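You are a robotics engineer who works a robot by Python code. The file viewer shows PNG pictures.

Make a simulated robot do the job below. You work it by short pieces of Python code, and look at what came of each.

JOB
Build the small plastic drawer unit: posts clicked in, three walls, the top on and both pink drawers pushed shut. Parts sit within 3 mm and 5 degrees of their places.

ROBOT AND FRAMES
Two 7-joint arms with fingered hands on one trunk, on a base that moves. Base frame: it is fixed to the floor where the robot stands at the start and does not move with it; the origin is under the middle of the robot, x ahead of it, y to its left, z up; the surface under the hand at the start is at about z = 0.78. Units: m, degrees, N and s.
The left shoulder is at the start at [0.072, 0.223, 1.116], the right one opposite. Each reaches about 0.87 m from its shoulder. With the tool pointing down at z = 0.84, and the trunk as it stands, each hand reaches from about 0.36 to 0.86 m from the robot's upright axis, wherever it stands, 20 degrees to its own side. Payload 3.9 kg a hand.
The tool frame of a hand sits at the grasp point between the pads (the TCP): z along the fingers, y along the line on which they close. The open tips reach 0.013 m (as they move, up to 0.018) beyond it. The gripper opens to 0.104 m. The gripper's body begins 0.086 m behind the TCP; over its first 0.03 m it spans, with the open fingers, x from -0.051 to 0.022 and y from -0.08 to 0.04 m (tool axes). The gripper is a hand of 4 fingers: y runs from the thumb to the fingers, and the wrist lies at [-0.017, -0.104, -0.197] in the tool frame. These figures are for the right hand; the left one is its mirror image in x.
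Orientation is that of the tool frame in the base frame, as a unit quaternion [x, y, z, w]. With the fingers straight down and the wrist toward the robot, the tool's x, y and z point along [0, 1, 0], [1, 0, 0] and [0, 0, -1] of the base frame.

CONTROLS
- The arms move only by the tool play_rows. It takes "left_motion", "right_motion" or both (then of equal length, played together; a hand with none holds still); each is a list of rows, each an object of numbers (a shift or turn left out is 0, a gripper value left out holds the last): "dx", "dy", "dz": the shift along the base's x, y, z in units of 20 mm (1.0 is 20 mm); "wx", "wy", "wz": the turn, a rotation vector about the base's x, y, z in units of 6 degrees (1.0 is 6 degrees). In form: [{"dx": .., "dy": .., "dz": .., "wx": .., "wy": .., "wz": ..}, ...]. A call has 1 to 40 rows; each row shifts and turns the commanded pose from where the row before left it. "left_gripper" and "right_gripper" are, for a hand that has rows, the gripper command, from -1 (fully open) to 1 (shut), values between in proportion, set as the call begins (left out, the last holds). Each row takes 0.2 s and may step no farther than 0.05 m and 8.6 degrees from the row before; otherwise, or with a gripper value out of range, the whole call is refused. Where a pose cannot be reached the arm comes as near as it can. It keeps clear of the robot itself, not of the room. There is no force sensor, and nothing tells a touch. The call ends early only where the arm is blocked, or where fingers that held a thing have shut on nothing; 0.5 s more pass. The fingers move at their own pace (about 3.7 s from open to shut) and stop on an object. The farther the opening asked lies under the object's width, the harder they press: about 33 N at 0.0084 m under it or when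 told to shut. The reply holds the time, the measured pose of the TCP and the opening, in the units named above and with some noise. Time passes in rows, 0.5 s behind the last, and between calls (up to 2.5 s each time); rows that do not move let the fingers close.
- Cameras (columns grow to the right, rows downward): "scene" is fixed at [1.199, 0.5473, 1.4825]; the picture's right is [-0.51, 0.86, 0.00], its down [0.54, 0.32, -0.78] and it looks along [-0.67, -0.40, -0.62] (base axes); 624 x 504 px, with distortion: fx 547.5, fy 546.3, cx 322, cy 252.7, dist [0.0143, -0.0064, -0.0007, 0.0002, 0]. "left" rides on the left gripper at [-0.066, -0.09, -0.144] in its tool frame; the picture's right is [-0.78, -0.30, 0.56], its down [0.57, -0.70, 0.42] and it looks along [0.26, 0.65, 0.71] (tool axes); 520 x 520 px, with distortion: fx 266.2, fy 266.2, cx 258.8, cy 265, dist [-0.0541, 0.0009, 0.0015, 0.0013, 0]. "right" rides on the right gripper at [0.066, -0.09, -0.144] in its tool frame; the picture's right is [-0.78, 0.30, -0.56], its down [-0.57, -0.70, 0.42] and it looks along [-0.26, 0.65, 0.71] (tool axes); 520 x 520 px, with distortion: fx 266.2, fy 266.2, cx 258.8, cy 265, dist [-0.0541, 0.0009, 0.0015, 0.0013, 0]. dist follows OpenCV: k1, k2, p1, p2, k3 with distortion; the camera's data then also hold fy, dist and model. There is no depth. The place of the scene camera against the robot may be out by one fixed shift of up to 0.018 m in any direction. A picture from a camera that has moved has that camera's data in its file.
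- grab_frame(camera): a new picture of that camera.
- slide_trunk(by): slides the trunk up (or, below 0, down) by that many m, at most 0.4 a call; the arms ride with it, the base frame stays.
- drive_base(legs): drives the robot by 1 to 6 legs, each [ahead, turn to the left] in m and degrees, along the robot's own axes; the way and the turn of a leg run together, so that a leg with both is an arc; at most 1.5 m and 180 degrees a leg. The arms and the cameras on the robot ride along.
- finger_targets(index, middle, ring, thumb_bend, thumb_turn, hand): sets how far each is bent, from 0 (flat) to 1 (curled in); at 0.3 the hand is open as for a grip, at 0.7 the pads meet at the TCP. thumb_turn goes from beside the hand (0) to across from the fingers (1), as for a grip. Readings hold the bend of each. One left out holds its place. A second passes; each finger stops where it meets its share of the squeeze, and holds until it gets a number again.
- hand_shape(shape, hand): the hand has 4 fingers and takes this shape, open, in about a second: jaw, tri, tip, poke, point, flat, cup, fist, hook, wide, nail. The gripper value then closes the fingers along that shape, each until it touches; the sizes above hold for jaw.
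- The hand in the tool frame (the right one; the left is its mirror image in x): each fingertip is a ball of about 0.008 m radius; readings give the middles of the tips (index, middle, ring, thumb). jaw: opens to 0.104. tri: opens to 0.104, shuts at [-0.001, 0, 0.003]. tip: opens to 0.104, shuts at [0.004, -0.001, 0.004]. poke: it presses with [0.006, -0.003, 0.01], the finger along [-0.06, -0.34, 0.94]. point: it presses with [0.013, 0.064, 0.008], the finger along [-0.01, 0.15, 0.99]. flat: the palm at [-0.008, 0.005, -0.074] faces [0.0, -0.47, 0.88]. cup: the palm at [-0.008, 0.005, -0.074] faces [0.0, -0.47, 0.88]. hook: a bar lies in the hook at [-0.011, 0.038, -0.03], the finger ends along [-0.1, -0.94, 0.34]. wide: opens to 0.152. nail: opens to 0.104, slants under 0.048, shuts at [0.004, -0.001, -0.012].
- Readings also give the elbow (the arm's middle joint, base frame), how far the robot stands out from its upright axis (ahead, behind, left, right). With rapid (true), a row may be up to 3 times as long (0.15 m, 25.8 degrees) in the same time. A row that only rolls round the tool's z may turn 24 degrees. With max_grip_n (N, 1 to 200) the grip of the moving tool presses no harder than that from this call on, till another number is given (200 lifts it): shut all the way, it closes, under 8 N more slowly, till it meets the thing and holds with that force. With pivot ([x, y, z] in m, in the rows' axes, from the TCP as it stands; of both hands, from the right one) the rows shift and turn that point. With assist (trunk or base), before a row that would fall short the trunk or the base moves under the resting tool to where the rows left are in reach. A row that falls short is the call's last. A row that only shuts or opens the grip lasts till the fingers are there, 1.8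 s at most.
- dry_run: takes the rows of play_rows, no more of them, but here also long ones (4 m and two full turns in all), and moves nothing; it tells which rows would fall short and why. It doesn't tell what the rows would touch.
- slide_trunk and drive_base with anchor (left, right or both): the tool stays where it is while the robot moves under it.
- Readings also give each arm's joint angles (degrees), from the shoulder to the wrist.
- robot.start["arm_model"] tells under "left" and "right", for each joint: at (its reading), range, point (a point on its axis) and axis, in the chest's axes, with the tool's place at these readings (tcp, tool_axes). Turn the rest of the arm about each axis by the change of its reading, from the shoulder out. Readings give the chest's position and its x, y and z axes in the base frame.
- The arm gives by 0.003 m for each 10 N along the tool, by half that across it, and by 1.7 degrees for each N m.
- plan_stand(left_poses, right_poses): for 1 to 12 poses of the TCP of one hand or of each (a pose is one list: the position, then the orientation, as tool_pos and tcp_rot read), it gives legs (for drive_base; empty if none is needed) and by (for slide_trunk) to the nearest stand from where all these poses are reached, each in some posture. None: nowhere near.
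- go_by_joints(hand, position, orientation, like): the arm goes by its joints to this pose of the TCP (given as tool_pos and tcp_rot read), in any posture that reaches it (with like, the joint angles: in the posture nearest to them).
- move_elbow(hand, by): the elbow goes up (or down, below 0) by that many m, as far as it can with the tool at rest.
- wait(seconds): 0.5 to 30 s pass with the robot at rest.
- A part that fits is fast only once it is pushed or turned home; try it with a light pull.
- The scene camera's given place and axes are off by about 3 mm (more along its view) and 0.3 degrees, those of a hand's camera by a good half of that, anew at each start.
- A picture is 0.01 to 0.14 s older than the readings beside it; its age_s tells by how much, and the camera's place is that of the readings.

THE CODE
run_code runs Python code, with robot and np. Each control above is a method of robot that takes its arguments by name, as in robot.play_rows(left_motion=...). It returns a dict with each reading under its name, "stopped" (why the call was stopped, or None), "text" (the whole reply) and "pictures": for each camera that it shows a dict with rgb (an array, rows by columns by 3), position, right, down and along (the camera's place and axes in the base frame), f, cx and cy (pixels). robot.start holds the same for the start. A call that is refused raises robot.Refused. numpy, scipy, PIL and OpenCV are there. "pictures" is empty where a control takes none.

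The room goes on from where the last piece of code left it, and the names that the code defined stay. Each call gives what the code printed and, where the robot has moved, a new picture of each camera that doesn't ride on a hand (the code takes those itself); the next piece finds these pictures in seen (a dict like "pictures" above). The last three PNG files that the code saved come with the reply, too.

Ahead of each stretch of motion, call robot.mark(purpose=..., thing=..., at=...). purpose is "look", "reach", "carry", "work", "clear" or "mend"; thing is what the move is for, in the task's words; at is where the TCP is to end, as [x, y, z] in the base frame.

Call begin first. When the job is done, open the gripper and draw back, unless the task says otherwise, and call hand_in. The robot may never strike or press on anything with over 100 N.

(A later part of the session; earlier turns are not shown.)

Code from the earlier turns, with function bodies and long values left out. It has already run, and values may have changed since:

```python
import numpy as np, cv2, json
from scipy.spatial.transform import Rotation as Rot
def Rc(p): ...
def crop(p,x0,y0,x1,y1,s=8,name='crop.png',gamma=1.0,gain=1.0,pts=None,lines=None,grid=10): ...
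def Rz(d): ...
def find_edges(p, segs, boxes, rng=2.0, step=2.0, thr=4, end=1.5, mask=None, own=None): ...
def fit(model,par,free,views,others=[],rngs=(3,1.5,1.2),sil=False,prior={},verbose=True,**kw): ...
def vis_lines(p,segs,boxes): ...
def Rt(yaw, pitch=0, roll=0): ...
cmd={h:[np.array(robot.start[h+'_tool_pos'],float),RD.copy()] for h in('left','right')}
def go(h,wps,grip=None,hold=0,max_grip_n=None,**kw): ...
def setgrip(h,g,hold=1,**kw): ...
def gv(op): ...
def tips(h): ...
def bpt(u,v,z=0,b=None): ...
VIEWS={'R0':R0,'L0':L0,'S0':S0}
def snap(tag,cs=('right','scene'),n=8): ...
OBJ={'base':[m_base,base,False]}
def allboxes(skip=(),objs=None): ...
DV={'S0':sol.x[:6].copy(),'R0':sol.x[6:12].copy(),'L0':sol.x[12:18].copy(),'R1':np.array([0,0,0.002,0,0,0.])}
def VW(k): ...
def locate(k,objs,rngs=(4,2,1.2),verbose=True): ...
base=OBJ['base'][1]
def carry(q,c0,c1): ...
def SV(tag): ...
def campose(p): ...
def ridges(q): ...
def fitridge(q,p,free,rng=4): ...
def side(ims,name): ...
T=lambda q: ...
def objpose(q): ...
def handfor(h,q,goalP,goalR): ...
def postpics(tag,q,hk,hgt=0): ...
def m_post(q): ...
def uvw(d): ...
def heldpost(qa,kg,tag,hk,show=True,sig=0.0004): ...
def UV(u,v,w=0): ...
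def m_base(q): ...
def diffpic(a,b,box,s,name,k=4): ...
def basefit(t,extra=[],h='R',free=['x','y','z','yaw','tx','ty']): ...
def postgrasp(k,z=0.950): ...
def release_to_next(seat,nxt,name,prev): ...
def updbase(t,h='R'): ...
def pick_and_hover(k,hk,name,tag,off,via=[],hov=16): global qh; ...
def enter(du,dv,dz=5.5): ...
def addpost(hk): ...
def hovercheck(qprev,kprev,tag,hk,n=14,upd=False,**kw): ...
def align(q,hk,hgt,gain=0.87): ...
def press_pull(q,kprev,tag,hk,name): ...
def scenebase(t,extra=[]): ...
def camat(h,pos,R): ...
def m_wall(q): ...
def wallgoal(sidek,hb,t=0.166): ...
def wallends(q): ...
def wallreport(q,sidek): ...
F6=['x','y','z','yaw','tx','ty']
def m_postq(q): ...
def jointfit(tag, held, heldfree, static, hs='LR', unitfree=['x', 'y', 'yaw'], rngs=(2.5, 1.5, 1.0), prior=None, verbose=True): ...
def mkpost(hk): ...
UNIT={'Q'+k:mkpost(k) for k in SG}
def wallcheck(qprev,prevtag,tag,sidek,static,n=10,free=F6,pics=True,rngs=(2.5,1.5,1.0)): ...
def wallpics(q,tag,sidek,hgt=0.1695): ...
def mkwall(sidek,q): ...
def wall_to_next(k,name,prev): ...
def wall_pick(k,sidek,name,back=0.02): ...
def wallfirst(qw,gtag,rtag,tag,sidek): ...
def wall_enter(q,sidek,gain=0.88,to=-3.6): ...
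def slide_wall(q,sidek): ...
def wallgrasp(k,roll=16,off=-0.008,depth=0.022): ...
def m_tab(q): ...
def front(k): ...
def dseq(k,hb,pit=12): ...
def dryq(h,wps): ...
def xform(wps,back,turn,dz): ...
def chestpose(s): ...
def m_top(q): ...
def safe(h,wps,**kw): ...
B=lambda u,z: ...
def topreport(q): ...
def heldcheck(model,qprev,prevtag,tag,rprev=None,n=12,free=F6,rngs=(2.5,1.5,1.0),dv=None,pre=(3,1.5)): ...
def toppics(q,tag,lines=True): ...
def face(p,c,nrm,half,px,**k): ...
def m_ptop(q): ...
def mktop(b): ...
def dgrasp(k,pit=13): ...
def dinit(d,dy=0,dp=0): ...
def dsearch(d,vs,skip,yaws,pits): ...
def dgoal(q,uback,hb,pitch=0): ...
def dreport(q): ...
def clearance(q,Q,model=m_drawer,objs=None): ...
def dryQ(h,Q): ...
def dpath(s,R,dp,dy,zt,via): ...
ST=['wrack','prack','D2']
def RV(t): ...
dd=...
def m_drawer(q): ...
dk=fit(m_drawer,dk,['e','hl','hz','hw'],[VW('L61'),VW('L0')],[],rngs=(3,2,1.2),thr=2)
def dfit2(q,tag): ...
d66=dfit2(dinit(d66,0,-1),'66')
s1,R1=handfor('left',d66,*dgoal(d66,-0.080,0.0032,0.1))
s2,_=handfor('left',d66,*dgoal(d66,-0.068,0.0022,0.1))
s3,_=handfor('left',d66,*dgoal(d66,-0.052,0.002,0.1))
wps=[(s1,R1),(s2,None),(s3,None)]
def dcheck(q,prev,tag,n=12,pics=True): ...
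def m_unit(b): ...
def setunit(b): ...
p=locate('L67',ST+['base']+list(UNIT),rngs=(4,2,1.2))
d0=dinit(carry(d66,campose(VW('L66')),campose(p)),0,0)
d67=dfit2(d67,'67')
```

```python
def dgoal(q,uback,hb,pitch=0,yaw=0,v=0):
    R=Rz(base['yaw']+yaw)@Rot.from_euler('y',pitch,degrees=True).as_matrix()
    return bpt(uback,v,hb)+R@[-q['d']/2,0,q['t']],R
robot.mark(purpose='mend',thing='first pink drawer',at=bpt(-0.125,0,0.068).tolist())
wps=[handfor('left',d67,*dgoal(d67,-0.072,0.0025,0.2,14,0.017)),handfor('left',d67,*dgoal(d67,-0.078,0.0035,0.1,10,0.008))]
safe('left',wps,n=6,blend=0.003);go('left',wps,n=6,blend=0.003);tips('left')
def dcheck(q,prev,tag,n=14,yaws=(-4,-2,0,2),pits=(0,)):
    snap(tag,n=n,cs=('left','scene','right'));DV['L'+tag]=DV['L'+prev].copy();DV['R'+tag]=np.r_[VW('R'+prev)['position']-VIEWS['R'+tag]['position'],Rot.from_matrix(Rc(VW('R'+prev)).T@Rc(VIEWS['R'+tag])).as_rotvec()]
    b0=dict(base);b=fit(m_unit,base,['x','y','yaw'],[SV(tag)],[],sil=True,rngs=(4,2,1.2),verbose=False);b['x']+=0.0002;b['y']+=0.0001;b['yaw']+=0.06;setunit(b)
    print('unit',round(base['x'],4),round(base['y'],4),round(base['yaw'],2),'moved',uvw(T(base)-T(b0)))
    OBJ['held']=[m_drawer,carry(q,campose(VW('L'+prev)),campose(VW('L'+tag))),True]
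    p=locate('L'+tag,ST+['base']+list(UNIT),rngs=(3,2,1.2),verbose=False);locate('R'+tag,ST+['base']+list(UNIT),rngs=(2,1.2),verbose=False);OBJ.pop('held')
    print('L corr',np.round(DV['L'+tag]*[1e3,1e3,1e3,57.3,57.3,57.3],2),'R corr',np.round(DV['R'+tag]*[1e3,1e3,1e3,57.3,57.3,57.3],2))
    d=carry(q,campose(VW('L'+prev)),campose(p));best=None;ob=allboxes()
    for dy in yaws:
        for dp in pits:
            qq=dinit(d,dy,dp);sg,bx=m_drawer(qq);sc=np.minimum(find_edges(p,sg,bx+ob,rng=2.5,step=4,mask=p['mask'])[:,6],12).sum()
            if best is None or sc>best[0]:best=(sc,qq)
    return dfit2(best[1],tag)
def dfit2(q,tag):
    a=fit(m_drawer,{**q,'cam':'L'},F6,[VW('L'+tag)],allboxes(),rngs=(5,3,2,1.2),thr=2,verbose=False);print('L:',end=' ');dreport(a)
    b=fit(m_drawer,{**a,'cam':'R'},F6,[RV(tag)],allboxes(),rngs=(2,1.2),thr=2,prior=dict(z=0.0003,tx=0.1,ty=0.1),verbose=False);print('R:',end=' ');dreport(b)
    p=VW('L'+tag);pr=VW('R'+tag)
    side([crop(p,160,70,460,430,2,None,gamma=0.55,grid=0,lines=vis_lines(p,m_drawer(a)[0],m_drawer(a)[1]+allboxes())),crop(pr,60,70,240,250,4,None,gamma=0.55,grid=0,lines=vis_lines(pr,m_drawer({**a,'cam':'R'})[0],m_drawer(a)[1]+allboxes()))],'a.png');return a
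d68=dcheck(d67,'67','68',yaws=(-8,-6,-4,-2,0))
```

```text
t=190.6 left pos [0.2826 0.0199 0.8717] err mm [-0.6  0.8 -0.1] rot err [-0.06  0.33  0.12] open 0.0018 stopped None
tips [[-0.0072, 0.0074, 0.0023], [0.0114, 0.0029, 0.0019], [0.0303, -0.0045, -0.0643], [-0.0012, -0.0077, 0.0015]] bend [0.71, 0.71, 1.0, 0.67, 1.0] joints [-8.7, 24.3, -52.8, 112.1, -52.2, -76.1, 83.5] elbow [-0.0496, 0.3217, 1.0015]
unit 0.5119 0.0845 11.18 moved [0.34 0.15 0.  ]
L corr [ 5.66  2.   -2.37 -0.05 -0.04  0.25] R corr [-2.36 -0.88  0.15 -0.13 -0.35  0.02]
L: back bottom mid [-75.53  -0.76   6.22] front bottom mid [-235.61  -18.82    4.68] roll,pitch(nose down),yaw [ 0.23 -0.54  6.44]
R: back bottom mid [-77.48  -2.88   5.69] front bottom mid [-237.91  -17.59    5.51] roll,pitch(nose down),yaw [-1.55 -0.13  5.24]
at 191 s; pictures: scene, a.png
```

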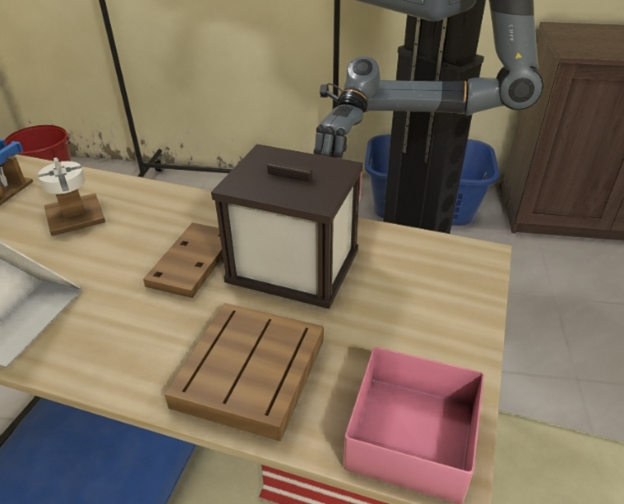

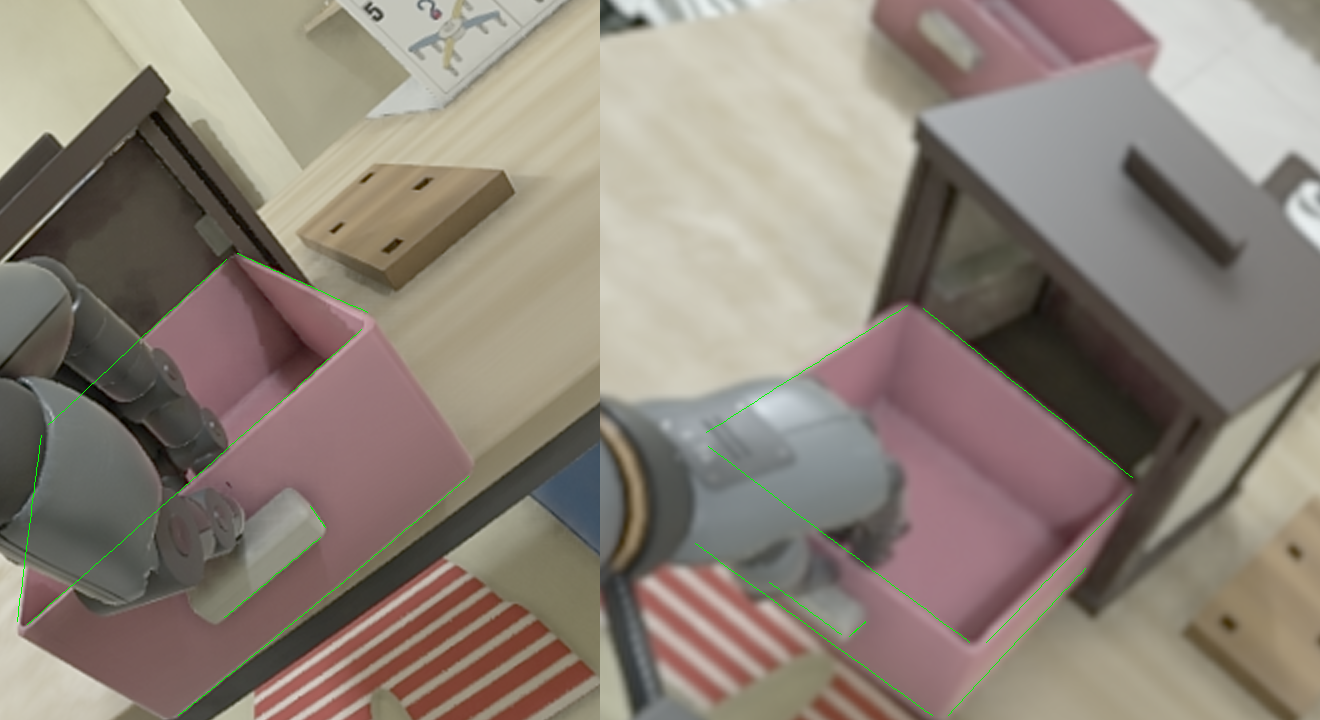

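```python
wps=[handfor('left',d68,*dgoal(d68,u,h_,0.0,th,v)) for u,h_,th,v in((-0.0755,0.003,6.0,-0.0003),(-0.066,0.0028,3.2,-0.0004),(-0.052,0.0028,1.0,-0.0007))]
safe('left',wps,n=9,blend=0.002);go('left',wps,n=9,blend=0.002);tips('left')
d69=dcheck(d68,'68','69',yaws=(-2,0,2,4,6))
```

```text
t=192.6 left pos [0.3031 0.0393 0.8708] err mm [0.2 0.3 0.9] rot err [0.32 0.01 0.1 ] open 0.0018 stopped None
tips [[-0.0068, 0.0058, 0.0038], [0.0114, 0.0029, 0.0019], [0.0303, -0.0045, -0.0643], [-0.0005, -0.0081, 0.0014]] bend [0.71, 0.71, 1.0, 0.67, 1.0] joints [-8.5, 31.3, -50.0, 114.6, -46.8, -68.9, 82.3] elbow [-0.0388, 0.355, 1.0204]
unit 0.512 0.0845 11.15 moved [0.03 0.03 0.  ]
L corr [ 4.69  1.72 -3.48 -0.12 -0.07  0.3 ] R corr [-1.81 -0.92  0.52 -0.12 -0.31  0.02]
L: back bottom mid [-51.69  -2.02   4.57] front bottom mid [-212.79   -3.39    3.34] roll,pitch(nose down),yaw [ 0.34 -0.43  0.49]
R: back bottom mid [-53.63  -3.26   4.08] front bottom mid [-214.74   -3.57    3.86] roll,pitch(nose down),yaw [-1.63 -0.08  0.11]
at 193 s; pictures: scene, a.png
```

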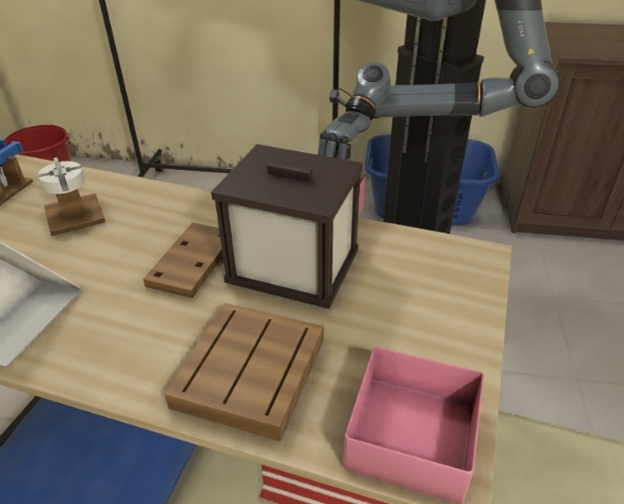

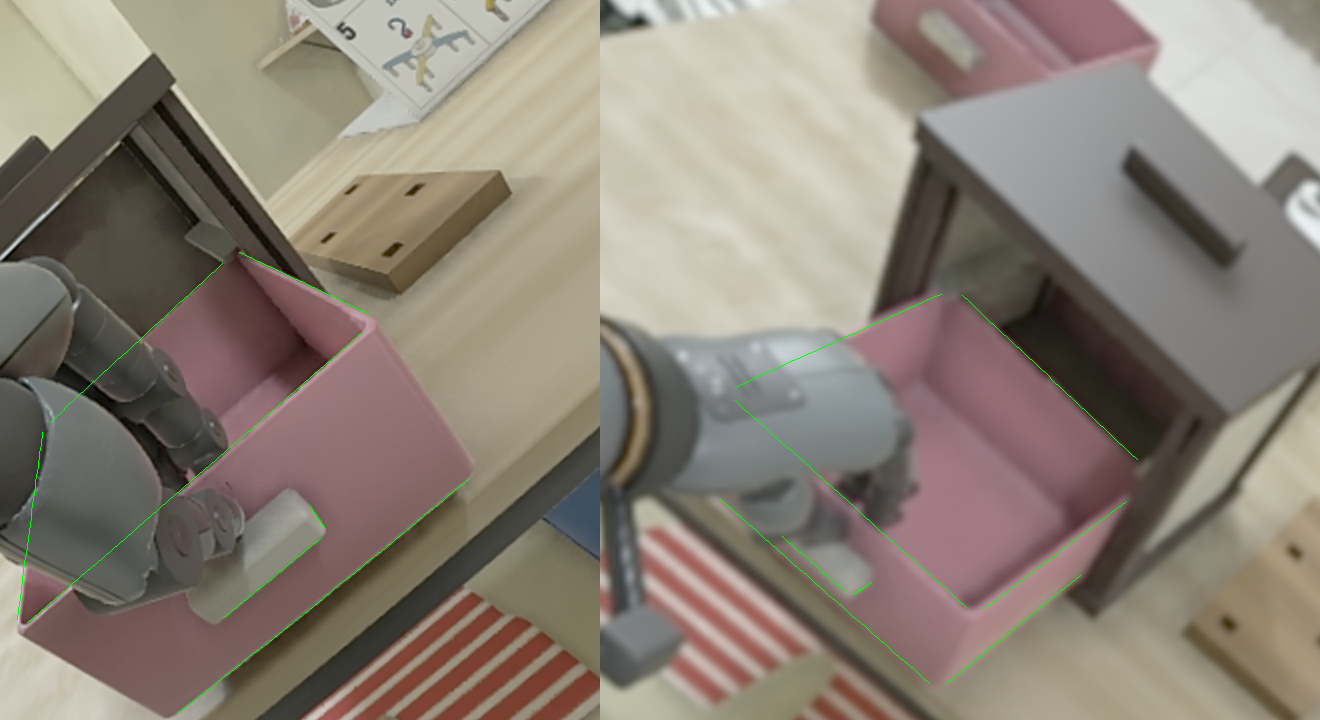

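```python
robot.mark(purpose='carry',thing='first pink drawer',at=bpt(-0.125,0,0.068).tolist())
wps=[handfor('left',d69,*dgoal(d69,u,h_,0.0,th,v)) for u,h_,th,v in((-0.03,0.0028,0.2,-0.001),(0.030,0.0025,0.1,-0.0008),(0.036,0.0006,0.1,-0.0008))]
safe('left',wps,v=0.013,blend=0.004);go('left',wps,v=0.013,blend=0.004);tips('left')
d70=dcheck(d69,'69','70',yaws=(-2,0,2))
```

```text
t=194.9 left pos [0.3884 0.0588 0.8669] err mm [-0.4  0.1 -0.3] rot err [-0.01  0.15  0.1 ] open 0.0019 stopped None
tips [[-0.0068, 0.0058, 0.0038], [0.0105, 0.0044, 0.0025], [0.0303, -0.0045, -0.0643], [-0.0005, -0.0081, 0.0014]] bend [0.71, 0.71, 1.0, 0.67, 1.0] joints [-0.5, 33.1, -43.0, 107.3, -35.4, -61.7, 79.8] elbow [0.0105, 0.3502, 1.0207]
unit 0.512 0.0845 11.17 moved [ 0.01 -0.02  0.  ]
L corr [ 3.43  1.86 -2.37 -0.09 -0.01  0.24] R corr [-2.42 -0.72  0.06 -0.13 -0.37  0.02]
L: back bottom mid [34.89 -6.06  4.28] front bottom mid [-126.05    0.3     0.49] roll,pitch(nose down),yaw [ 0.38 -1.36 -2.26]
R: back bottom mid [33.26  1.72  4.29] front bottom mid [-127.8     2.63    0.5 ] roll,pitch(nose down),yaw [ 0.35 -1.35 -0.32]
at 195 s; pictures: scene, a.png
```

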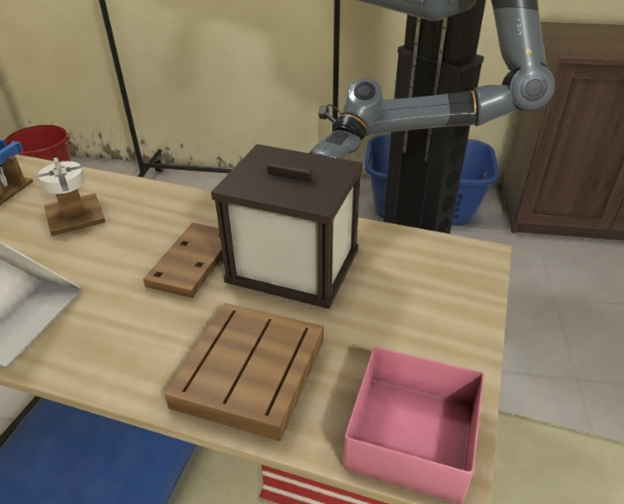

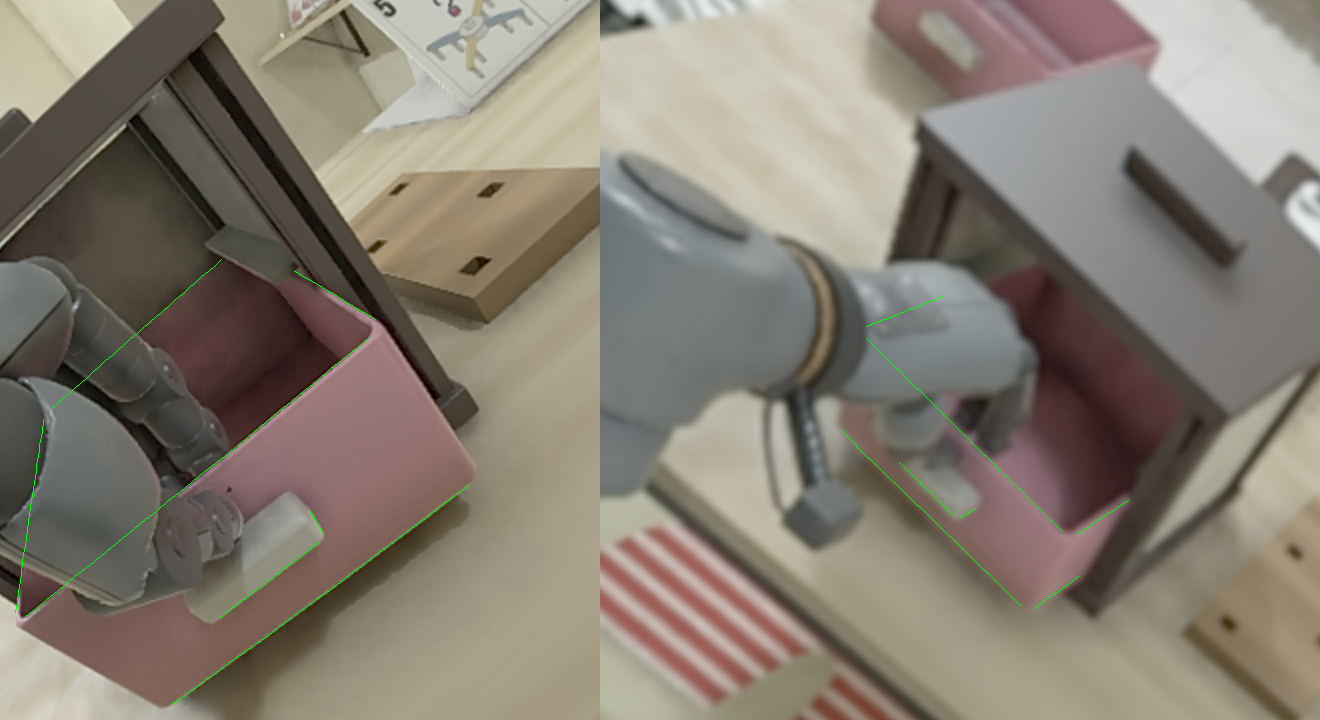

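```python
wps=[handfor('left',d70,*dgoal(d70,0.036,0.0018,-0.3,0.0,0.0))]
go('left',wps,n=3)
d71=dcheck(d70,'70','71',yaws=(-2,0,2))
```

```text
t=196.0 left pos [0.3913 0.0596 0.8667] err mm [ 0.3  0.3 -1. ] rot err [ 0.03  0.16 -0.28] open 0.0019 stopped None
unit 0.512 0.0845 11.16 moved [0.   0.01 0.  ]
L corr [ 4.74  1.27 -3.55 -0.05  0.01  0.18] R corr [-2.65 -0.96 -0.35 -0.13 -0.4   0.01]
L: back bottom mid [37.61 -6.42  3.3 ] front bottom mid [-123.34    0.4     0.89] roll,pitch(nose down),yaw [ 0.4  -0.87 -2.42]
R: back bottom mid [36.25 -3.62  3.3 ] front bottom mid [-124.82   -1.13    0.94] roll,pitch(nose down),yaw [ 0.38 -0.84 -0.88]
at 196 s; pictures: scene, a.png
```

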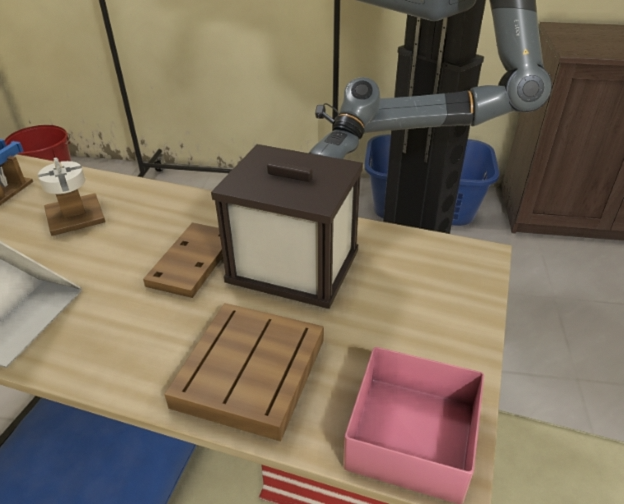

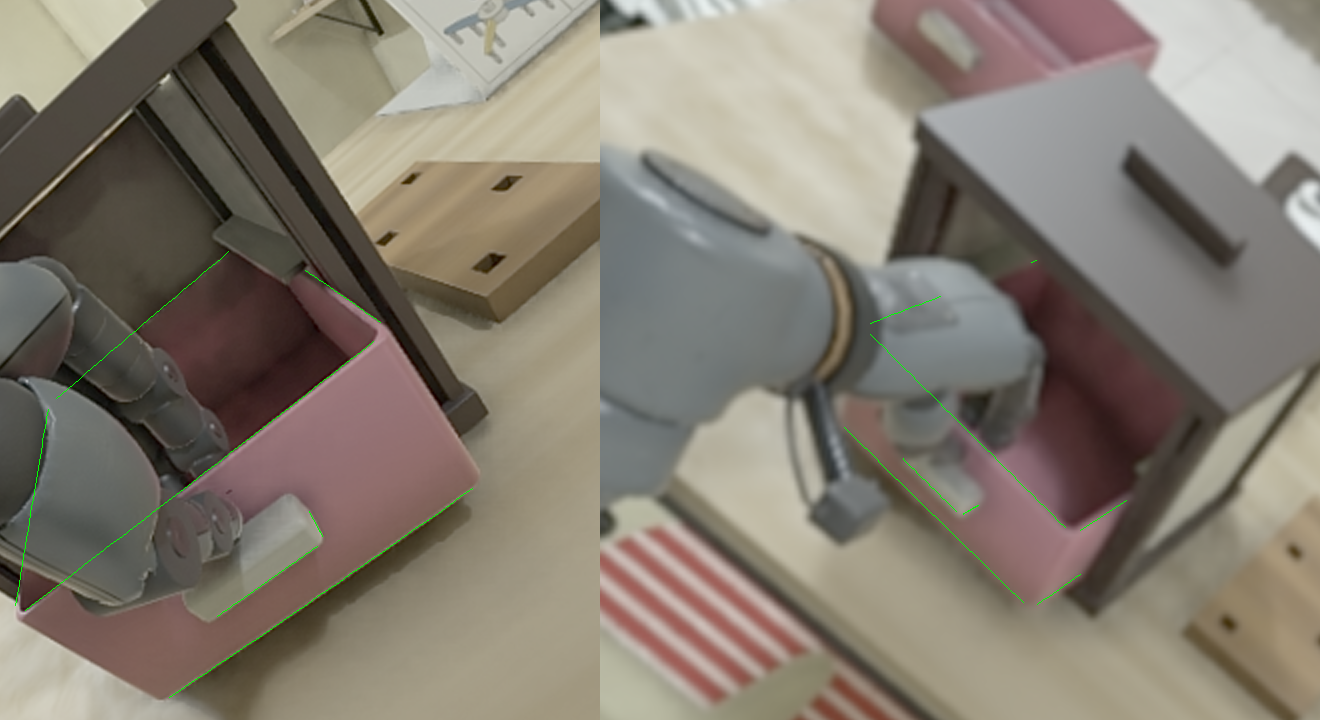

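```python
go('left',[(cmd['left'][0]+UV(0,-0.6,1.5),Rz(3.2)@cmd['left'][1])],n=3)
d72=dcheck(d71,'71','72',yaws=(-3,-1,1))
```

```text
t=196.9 left pos [0.3913 0.0591 0.869 ] err mm [ 0.2  0.4 -0.2] rot err [-0.14  0.31 -0.05] open 0.002 stopped None
unit 0.512 0.0845 11.17 moved [0.01 0.01 0.  ]
L corr [ 2.42  1.83 -4.09 -0.05 -0.1   0.08] R corr [-2.92 -0.92 -0.29 -0.14 -0.41  0.01]
L: back bottom mid [38.   -6.01  4.11] front bottom mid [-123.02   -1.19    1.48] roll,pitch(nose down),yaw [-0.35 -0.93 -1.72]
R: back bottom mid [38.41 -7.45  4.08] front bottom mid [-122.57   -1.32    1.55] roll,pitch(nose down),yaw [-0.35 -0.9  -2.18]
at 197 s; pictures: scene, a.png
```

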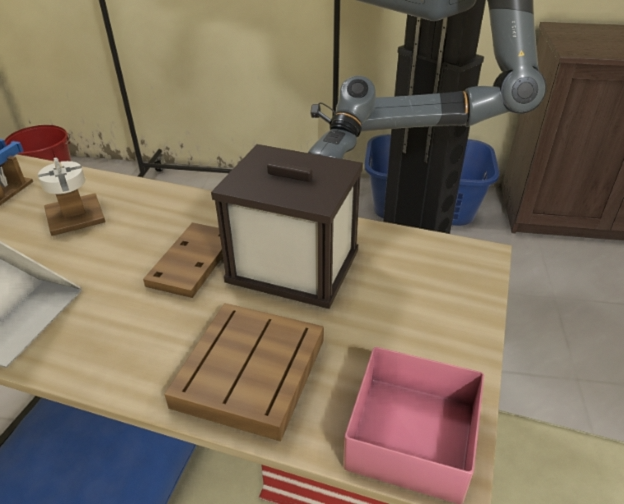

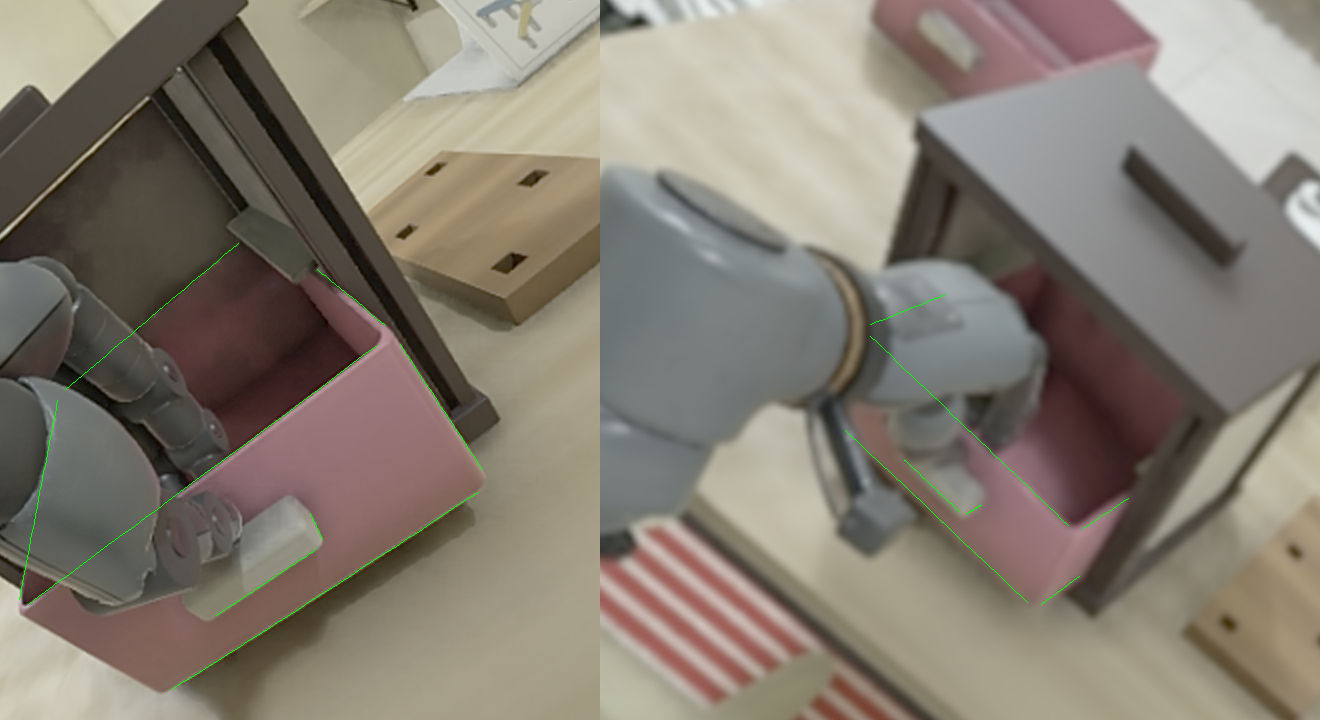

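```python
Rp=Rot.from_rotvec(Rz(base['yaw'])[:,1]*np.radians(1.6)).as_matrix()
go('left',[(cmd['left'][0]+UV(0,0.3,-0.3),Rp@cmd['left'][1])],n=4)
d73=dcheck(d72,'72','73',yaws=(-1,1,3),pits=(-1,0))
```

```text
t=197.8 left pos [0.3917 0.0605 0.8687] err mm [ 0.6  1.5 -0.2] rot err [ 0.19 -0.03 -0.03] open 0.002 stopped None
unit 0.512 0.0845 11.16 moved [-0.  0.  0.]
L corr [ 3.37  1.51 -3.73 -0.1  -0.4   0.2 ] R corr [-3.04 -0.84 -0.25 -0.15 -0.41  0.01]
L: back bottom mid [38.03 -6.87  2.56] front bottom mid [-122.95   -0.64    1.25] roll,pitch(nose down),yaw [-0.23 -0.46 -2.22]
R: back bottom mid [38.2  -7.35  2.54] front bottom mid [-122.77   -0.77    1.32] roll,pitch(nose down),yaw [-0.25 -0.43 -2.34]
at 198 s; pictures: scene, a.png
```

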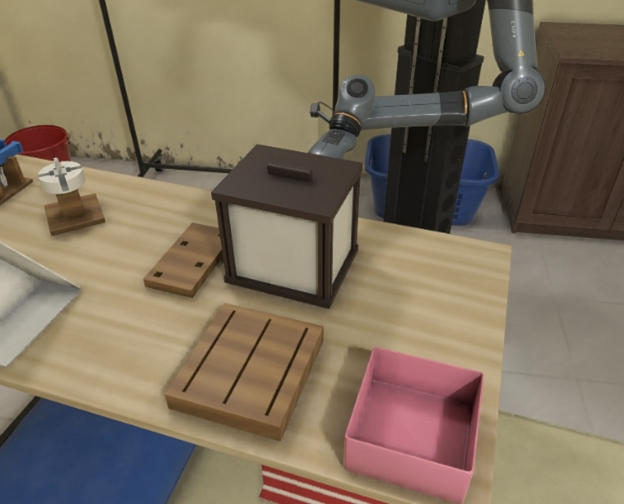

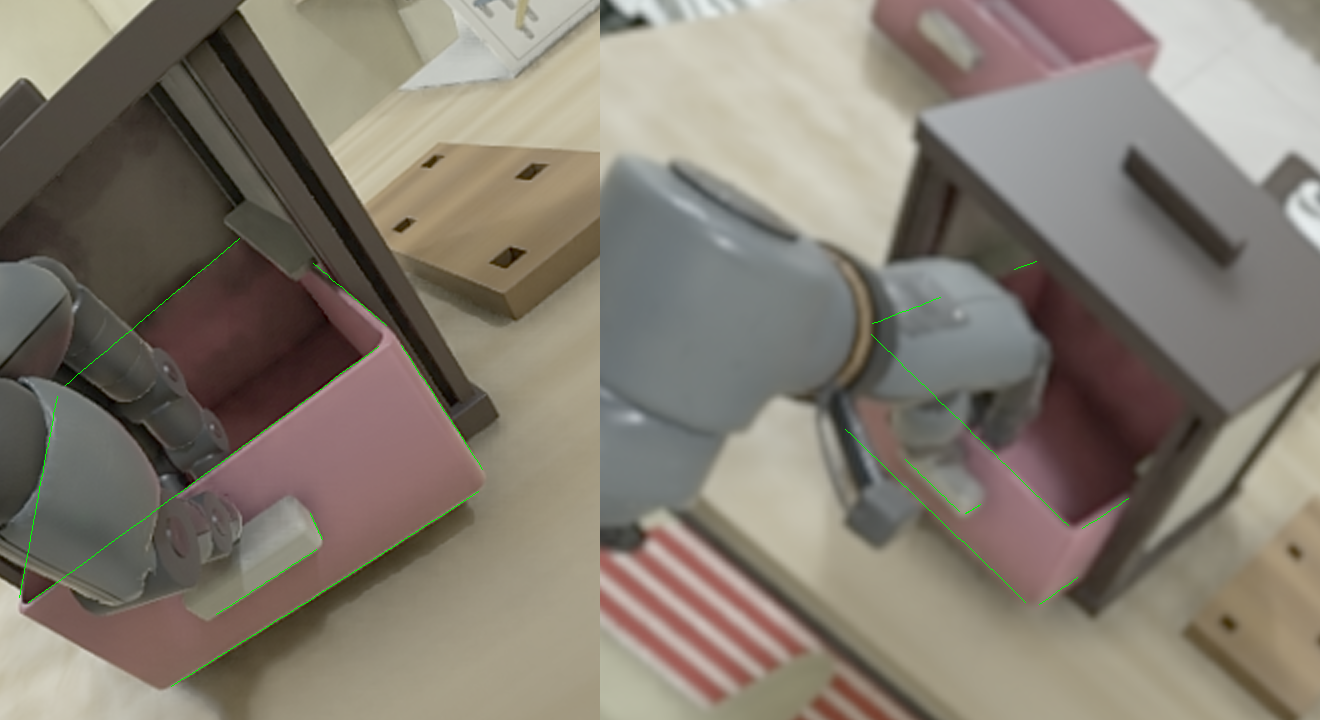

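```python
c=cmd['left'][0].copy()
robot.mark(purpose='clear',thing='first pink drawer',at=(c+UV(-45,0,30)).tolist())
Rpush=Rt(base['yaw'],35);pre=bpt(-0.123-0.026-0.014,-0.037,0.056)
wps=[(c+UV(-3,0,31),None),(c+UV(-50,-25,31),Rpush),(pre,None)]
safe('left',wps,v=0.02,blend=0.01)
setgrip('left',gv(0.024),hold=1);tips('left')
go('left',wps,v=0.02,blend=0.01);tips('left')
def dstatic(q,prev,tag,n=14,dus=(0,),yaws=(0,),box=(160,70,460,430)):
    snap(tag,n=n,cs=('left','scene','right'));DV['L'+tag]=DV['L'+prev].copy();DV['R'+tag]=np.r_[VW('R'+prev)['position']-VIEWS['R'+tag]['position'],Rot.from_matrix(Rc(VW('R'+prev)).T@Rc(VIEWS['R'+tag])).as_rotvec()]
    b0=dict(base);b=fit(m_unit,base,['x','y','yaw'],[SV(tag)],[],sil=True,rngs=(4,2,1.2),verbose=False);b['x']+=0.0002;b['y']+=0.0001;b['yaw']+=0.06;setunit(b)
    print('unit',round(base['x'],4),round(base['y'],4),round(base['yaw'],2),'moved',uvw(T(base)-T(b0)))
    OBJ['held']=[m_drawer,q,True]
    p=locate('L'+tag,ST+['base']+list(UNIT),rngs=(4,2,1.2),verbose=False);locate('R'+tag,ST+['base']+list(UNIT),rngs=(2,1.2),verbose=False);OBJ.pop('held')
    print('L corr',np.round(DV['L'+tag]*[1e3,1e3,1e3,57.3,57.3,57.3],2));best=None;ob=allboxes()
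    for du in dus:
        for dy in yaws:
            qq=carry(dinit(q,dy,0),(np.zeros(3),np.eye(3)),(UV(du,0,0),np.eye(3)));sg,bx=m_drawer(qq);sc=np.minimum(find_edges(p,sg,bx+ob,rng=2.5,step=4,mask=p['mask'])[:,6],12).sum()
            if best is None or sc>best[0]:best=(sc,qq)
    return dfit2(best[1],tag)
d74=dstatic(d73,'73','74',yaws=(-1,0,1))
```

```text
t=199.5 left pos [0.3915 0.0604 0.8691] err mm [0.4 1.4 0.2] rot err [ 0.19 -0.03 -0.03] open 0.0294 stopped None
tips [[-0.0087, 0.0191, 0.004], [0.0115, 0.0201, 0.0048], [0.0298, -0.0073, -0.0535], [0.0004, -0.0281, 0.0028]] bend [0.61, 0.61, 0.95, 0.59, 1.0] joints [0.9, 29.4, -41.9, 106.2, -33.6, -67.3, 79.0] elbow [0.0123, 0.3336, 1.0152]
t=201.7 left pos [0.3619 0.0187 0.8567] err mm [2.7 2.1 1.8] rot err [0.11 0.02 0.11] open 0.0246 stopped None
tips [[-0.0098, 0.0199, 0.0042], [0.0115, 0.0201, 0.0048], [0.0298, -0.0073, -0.0535], [-0.0002, -0.0215, 0.0027]] bend [0.61, 0.61, 0.95, 0.61, 1.0] joints [1.6, 22.3, -51.8, 94.1, -59.3, -74.4, 98.1] elbow [0.0025, 0.2975, 1.0007]
unit 0.5119 0.0845 11.17 moved [-0.02 -0.    0.  ]
L corr [ 4.79  1.14 -1.71 -0.2   0.06  0.4 ]
L: back bottom mid [41.28 -5.92  1.11] front bottom mid [-119.76   -0.98    0.29] roll,pitch(nose down),yaw [-1.29 -0.27 -1.76]
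R: back bottom mid [37.91  3.11  1.03] front bottom mid [-123.13   -1.69    0.45] roll,pitch(nose down),yaw [-1.32 -0.23  1.7 ]
at 202 s; pictures: scene, a.png
```

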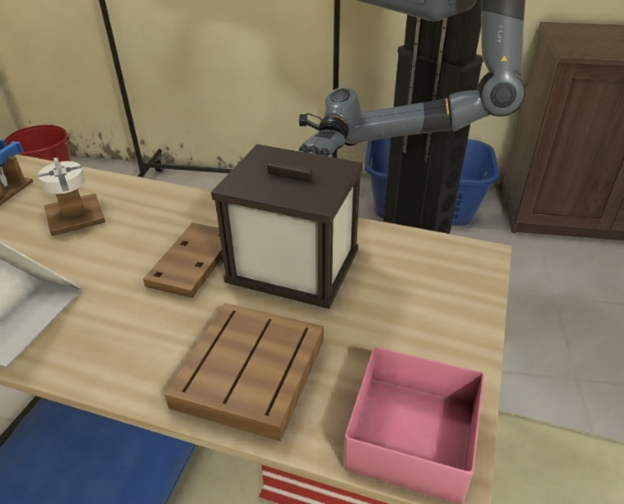

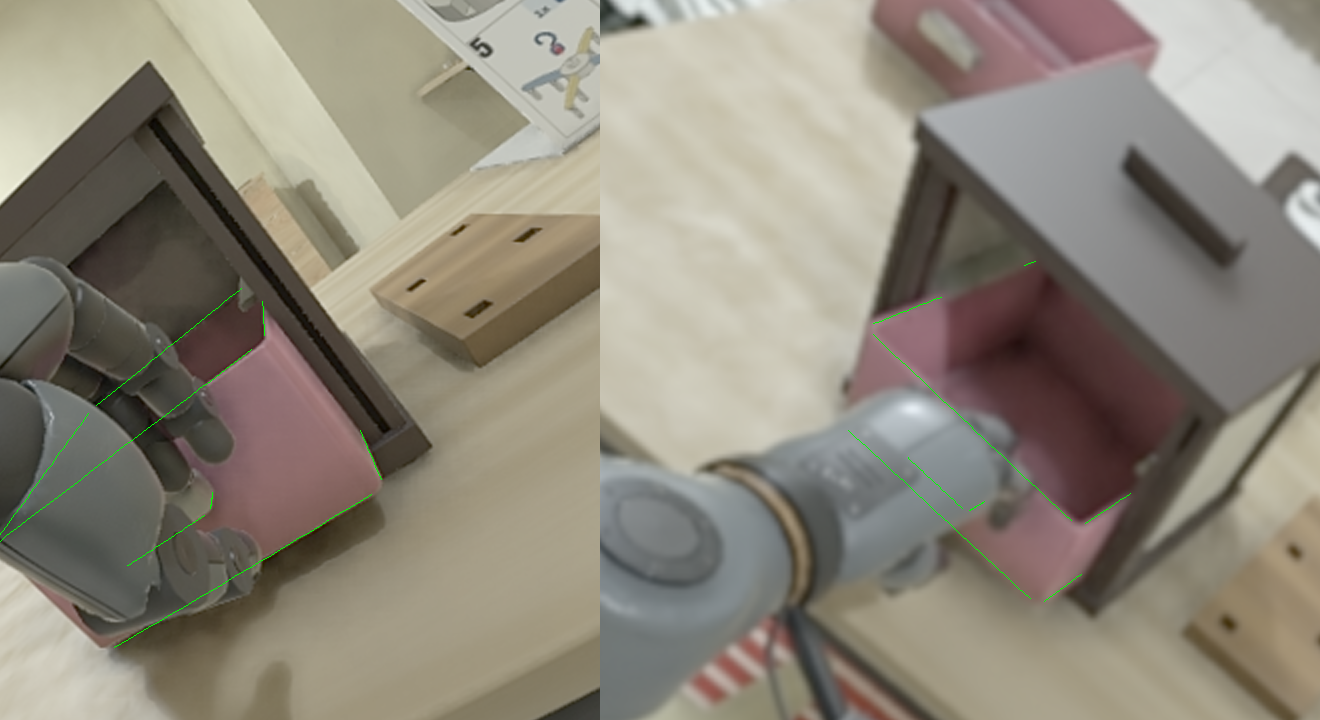

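```python
c=cmd['left'][0].copy()
robot.mark(purpose='work',thing='first pink drawer',at=(c+UV(47,0,0)).tolist())
go('left',[(c+UV(33,0,0),None)],n=5)
d75=dstatic(d74,'74','75',dus=(14,18,22,26),yaws=(0,1.5,3))
```

```text
t=203.1 left pos [0.393  0.0239 0.8562] err mm [1.4 0.9 1.3] rot err [0.11 0.02 0.11] open 0.0246 stopped None
unit 0.512 0.0845 11.18 moved [0.01 0.   0.  ]
L corr [ 4.83  2.28 -1.5  -0.12  0.09  0.18]
L: back bottom mid [66.19  2.43  0.29] front bottom mid [-94.9   -0.39   1.01] roll,pitch(nose down),yaw [-0.67  0.25  1.01]
R: back bottom mid [64.97  2.95  0.28] front bottom mid [-96.1   -0.67   1.03] roll,pitch(nose down),yaw [-0.68  0.26  1.29]
at 203 s; pictures: scene, a.png
```

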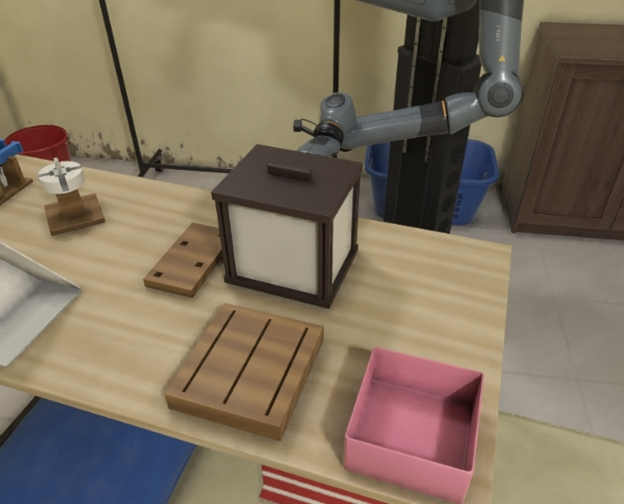

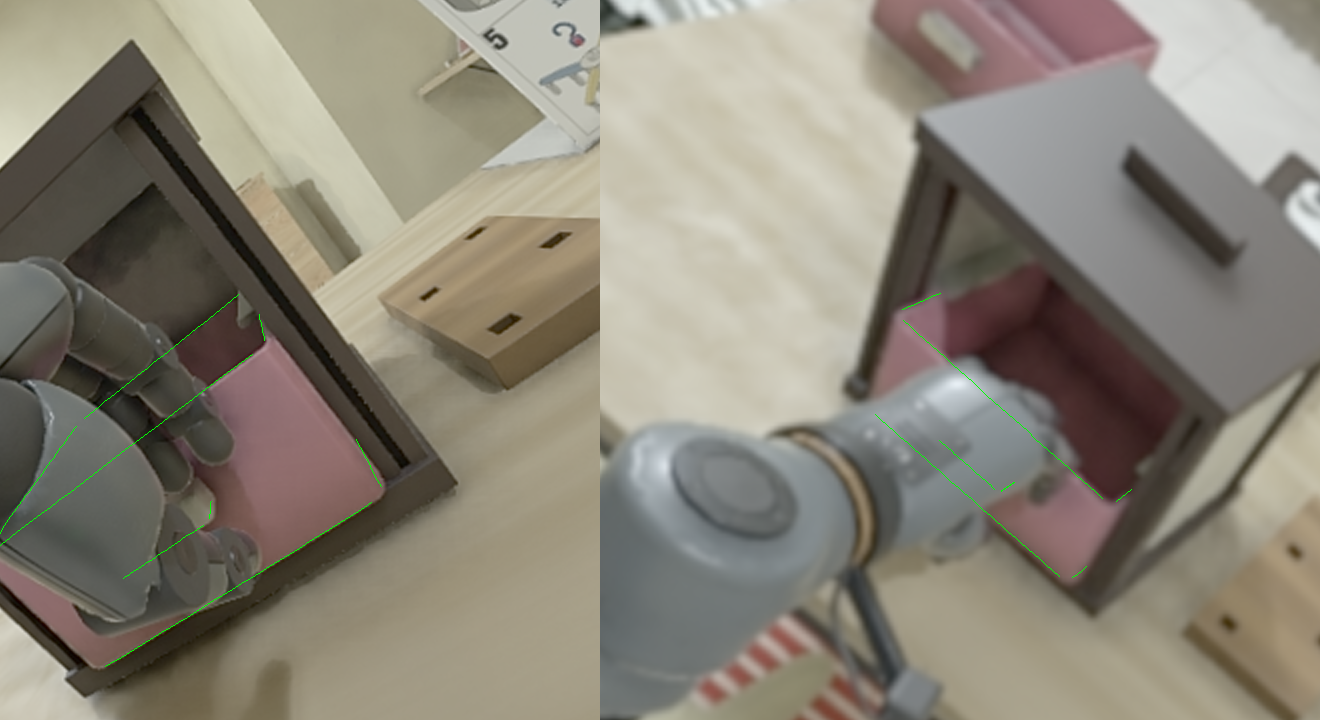

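```python
import inspect
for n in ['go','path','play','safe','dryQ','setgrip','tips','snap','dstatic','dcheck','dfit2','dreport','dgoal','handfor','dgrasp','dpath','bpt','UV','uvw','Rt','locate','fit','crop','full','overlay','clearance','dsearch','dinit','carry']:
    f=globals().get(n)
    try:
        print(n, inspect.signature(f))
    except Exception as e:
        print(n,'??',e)
print(base); print(cmd); print(d75)
snap('76')
print(tips('left'))
```

```text
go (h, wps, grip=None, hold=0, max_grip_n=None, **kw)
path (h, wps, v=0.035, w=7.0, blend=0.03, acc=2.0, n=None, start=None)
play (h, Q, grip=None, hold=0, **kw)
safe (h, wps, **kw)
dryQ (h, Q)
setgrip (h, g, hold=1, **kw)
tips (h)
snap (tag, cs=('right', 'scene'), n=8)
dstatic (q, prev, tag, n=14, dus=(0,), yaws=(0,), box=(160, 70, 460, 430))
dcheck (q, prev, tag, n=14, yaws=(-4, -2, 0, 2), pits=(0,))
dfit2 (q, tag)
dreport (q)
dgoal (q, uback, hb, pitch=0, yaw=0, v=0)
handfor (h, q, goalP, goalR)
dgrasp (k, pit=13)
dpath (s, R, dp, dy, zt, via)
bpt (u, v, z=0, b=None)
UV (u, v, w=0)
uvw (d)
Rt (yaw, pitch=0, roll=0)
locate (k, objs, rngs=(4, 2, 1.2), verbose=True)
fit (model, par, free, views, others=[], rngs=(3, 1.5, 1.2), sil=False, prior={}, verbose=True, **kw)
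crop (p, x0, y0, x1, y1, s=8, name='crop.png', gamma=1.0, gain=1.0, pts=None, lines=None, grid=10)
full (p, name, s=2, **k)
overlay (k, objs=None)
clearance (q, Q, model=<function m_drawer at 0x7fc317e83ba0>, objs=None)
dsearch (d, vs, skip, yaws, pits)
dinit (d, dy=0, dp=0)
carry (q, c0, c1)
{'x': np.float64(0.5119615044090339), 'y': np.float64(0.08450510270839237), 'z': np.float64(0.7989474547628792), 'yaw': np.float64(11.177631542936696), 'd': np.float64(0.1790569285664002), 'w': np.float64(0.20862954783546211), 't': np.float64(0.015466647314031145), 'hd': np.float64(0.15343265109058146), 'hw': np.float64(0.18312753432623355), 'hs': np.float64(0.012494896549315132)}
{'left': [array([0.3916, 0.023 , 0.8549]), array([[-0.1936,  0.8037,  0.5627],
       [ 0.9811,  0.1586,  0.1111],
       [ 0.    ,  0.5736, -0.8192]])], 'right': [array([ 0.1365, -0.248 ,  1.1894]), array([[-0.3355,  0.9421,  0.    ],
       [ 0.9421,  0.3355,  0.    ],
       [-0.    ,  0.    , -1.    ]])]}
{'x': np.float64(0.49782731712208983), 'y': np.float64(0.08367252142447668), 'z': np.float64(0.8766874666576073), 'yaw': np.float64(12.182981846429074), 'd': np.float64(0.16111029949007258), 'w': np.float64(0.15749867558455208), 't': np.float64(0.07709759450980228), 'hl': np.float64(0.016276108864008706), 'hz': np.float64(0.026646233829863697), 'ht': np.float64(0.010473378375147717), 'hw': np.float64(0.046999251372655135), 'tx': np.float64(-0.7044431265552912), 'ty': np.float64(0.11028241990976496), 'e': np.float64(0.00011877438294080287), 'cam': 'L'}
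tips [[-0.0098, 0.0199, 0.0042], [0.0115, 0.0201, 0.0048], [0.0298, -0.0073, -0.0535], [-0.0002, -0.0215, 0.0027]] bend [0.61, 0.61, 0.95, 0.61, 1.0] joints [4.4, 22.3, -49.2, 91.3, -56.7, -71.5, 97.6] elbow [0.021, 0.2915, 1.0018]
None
at 203 s; pictures: none, as the robot has not moved
```

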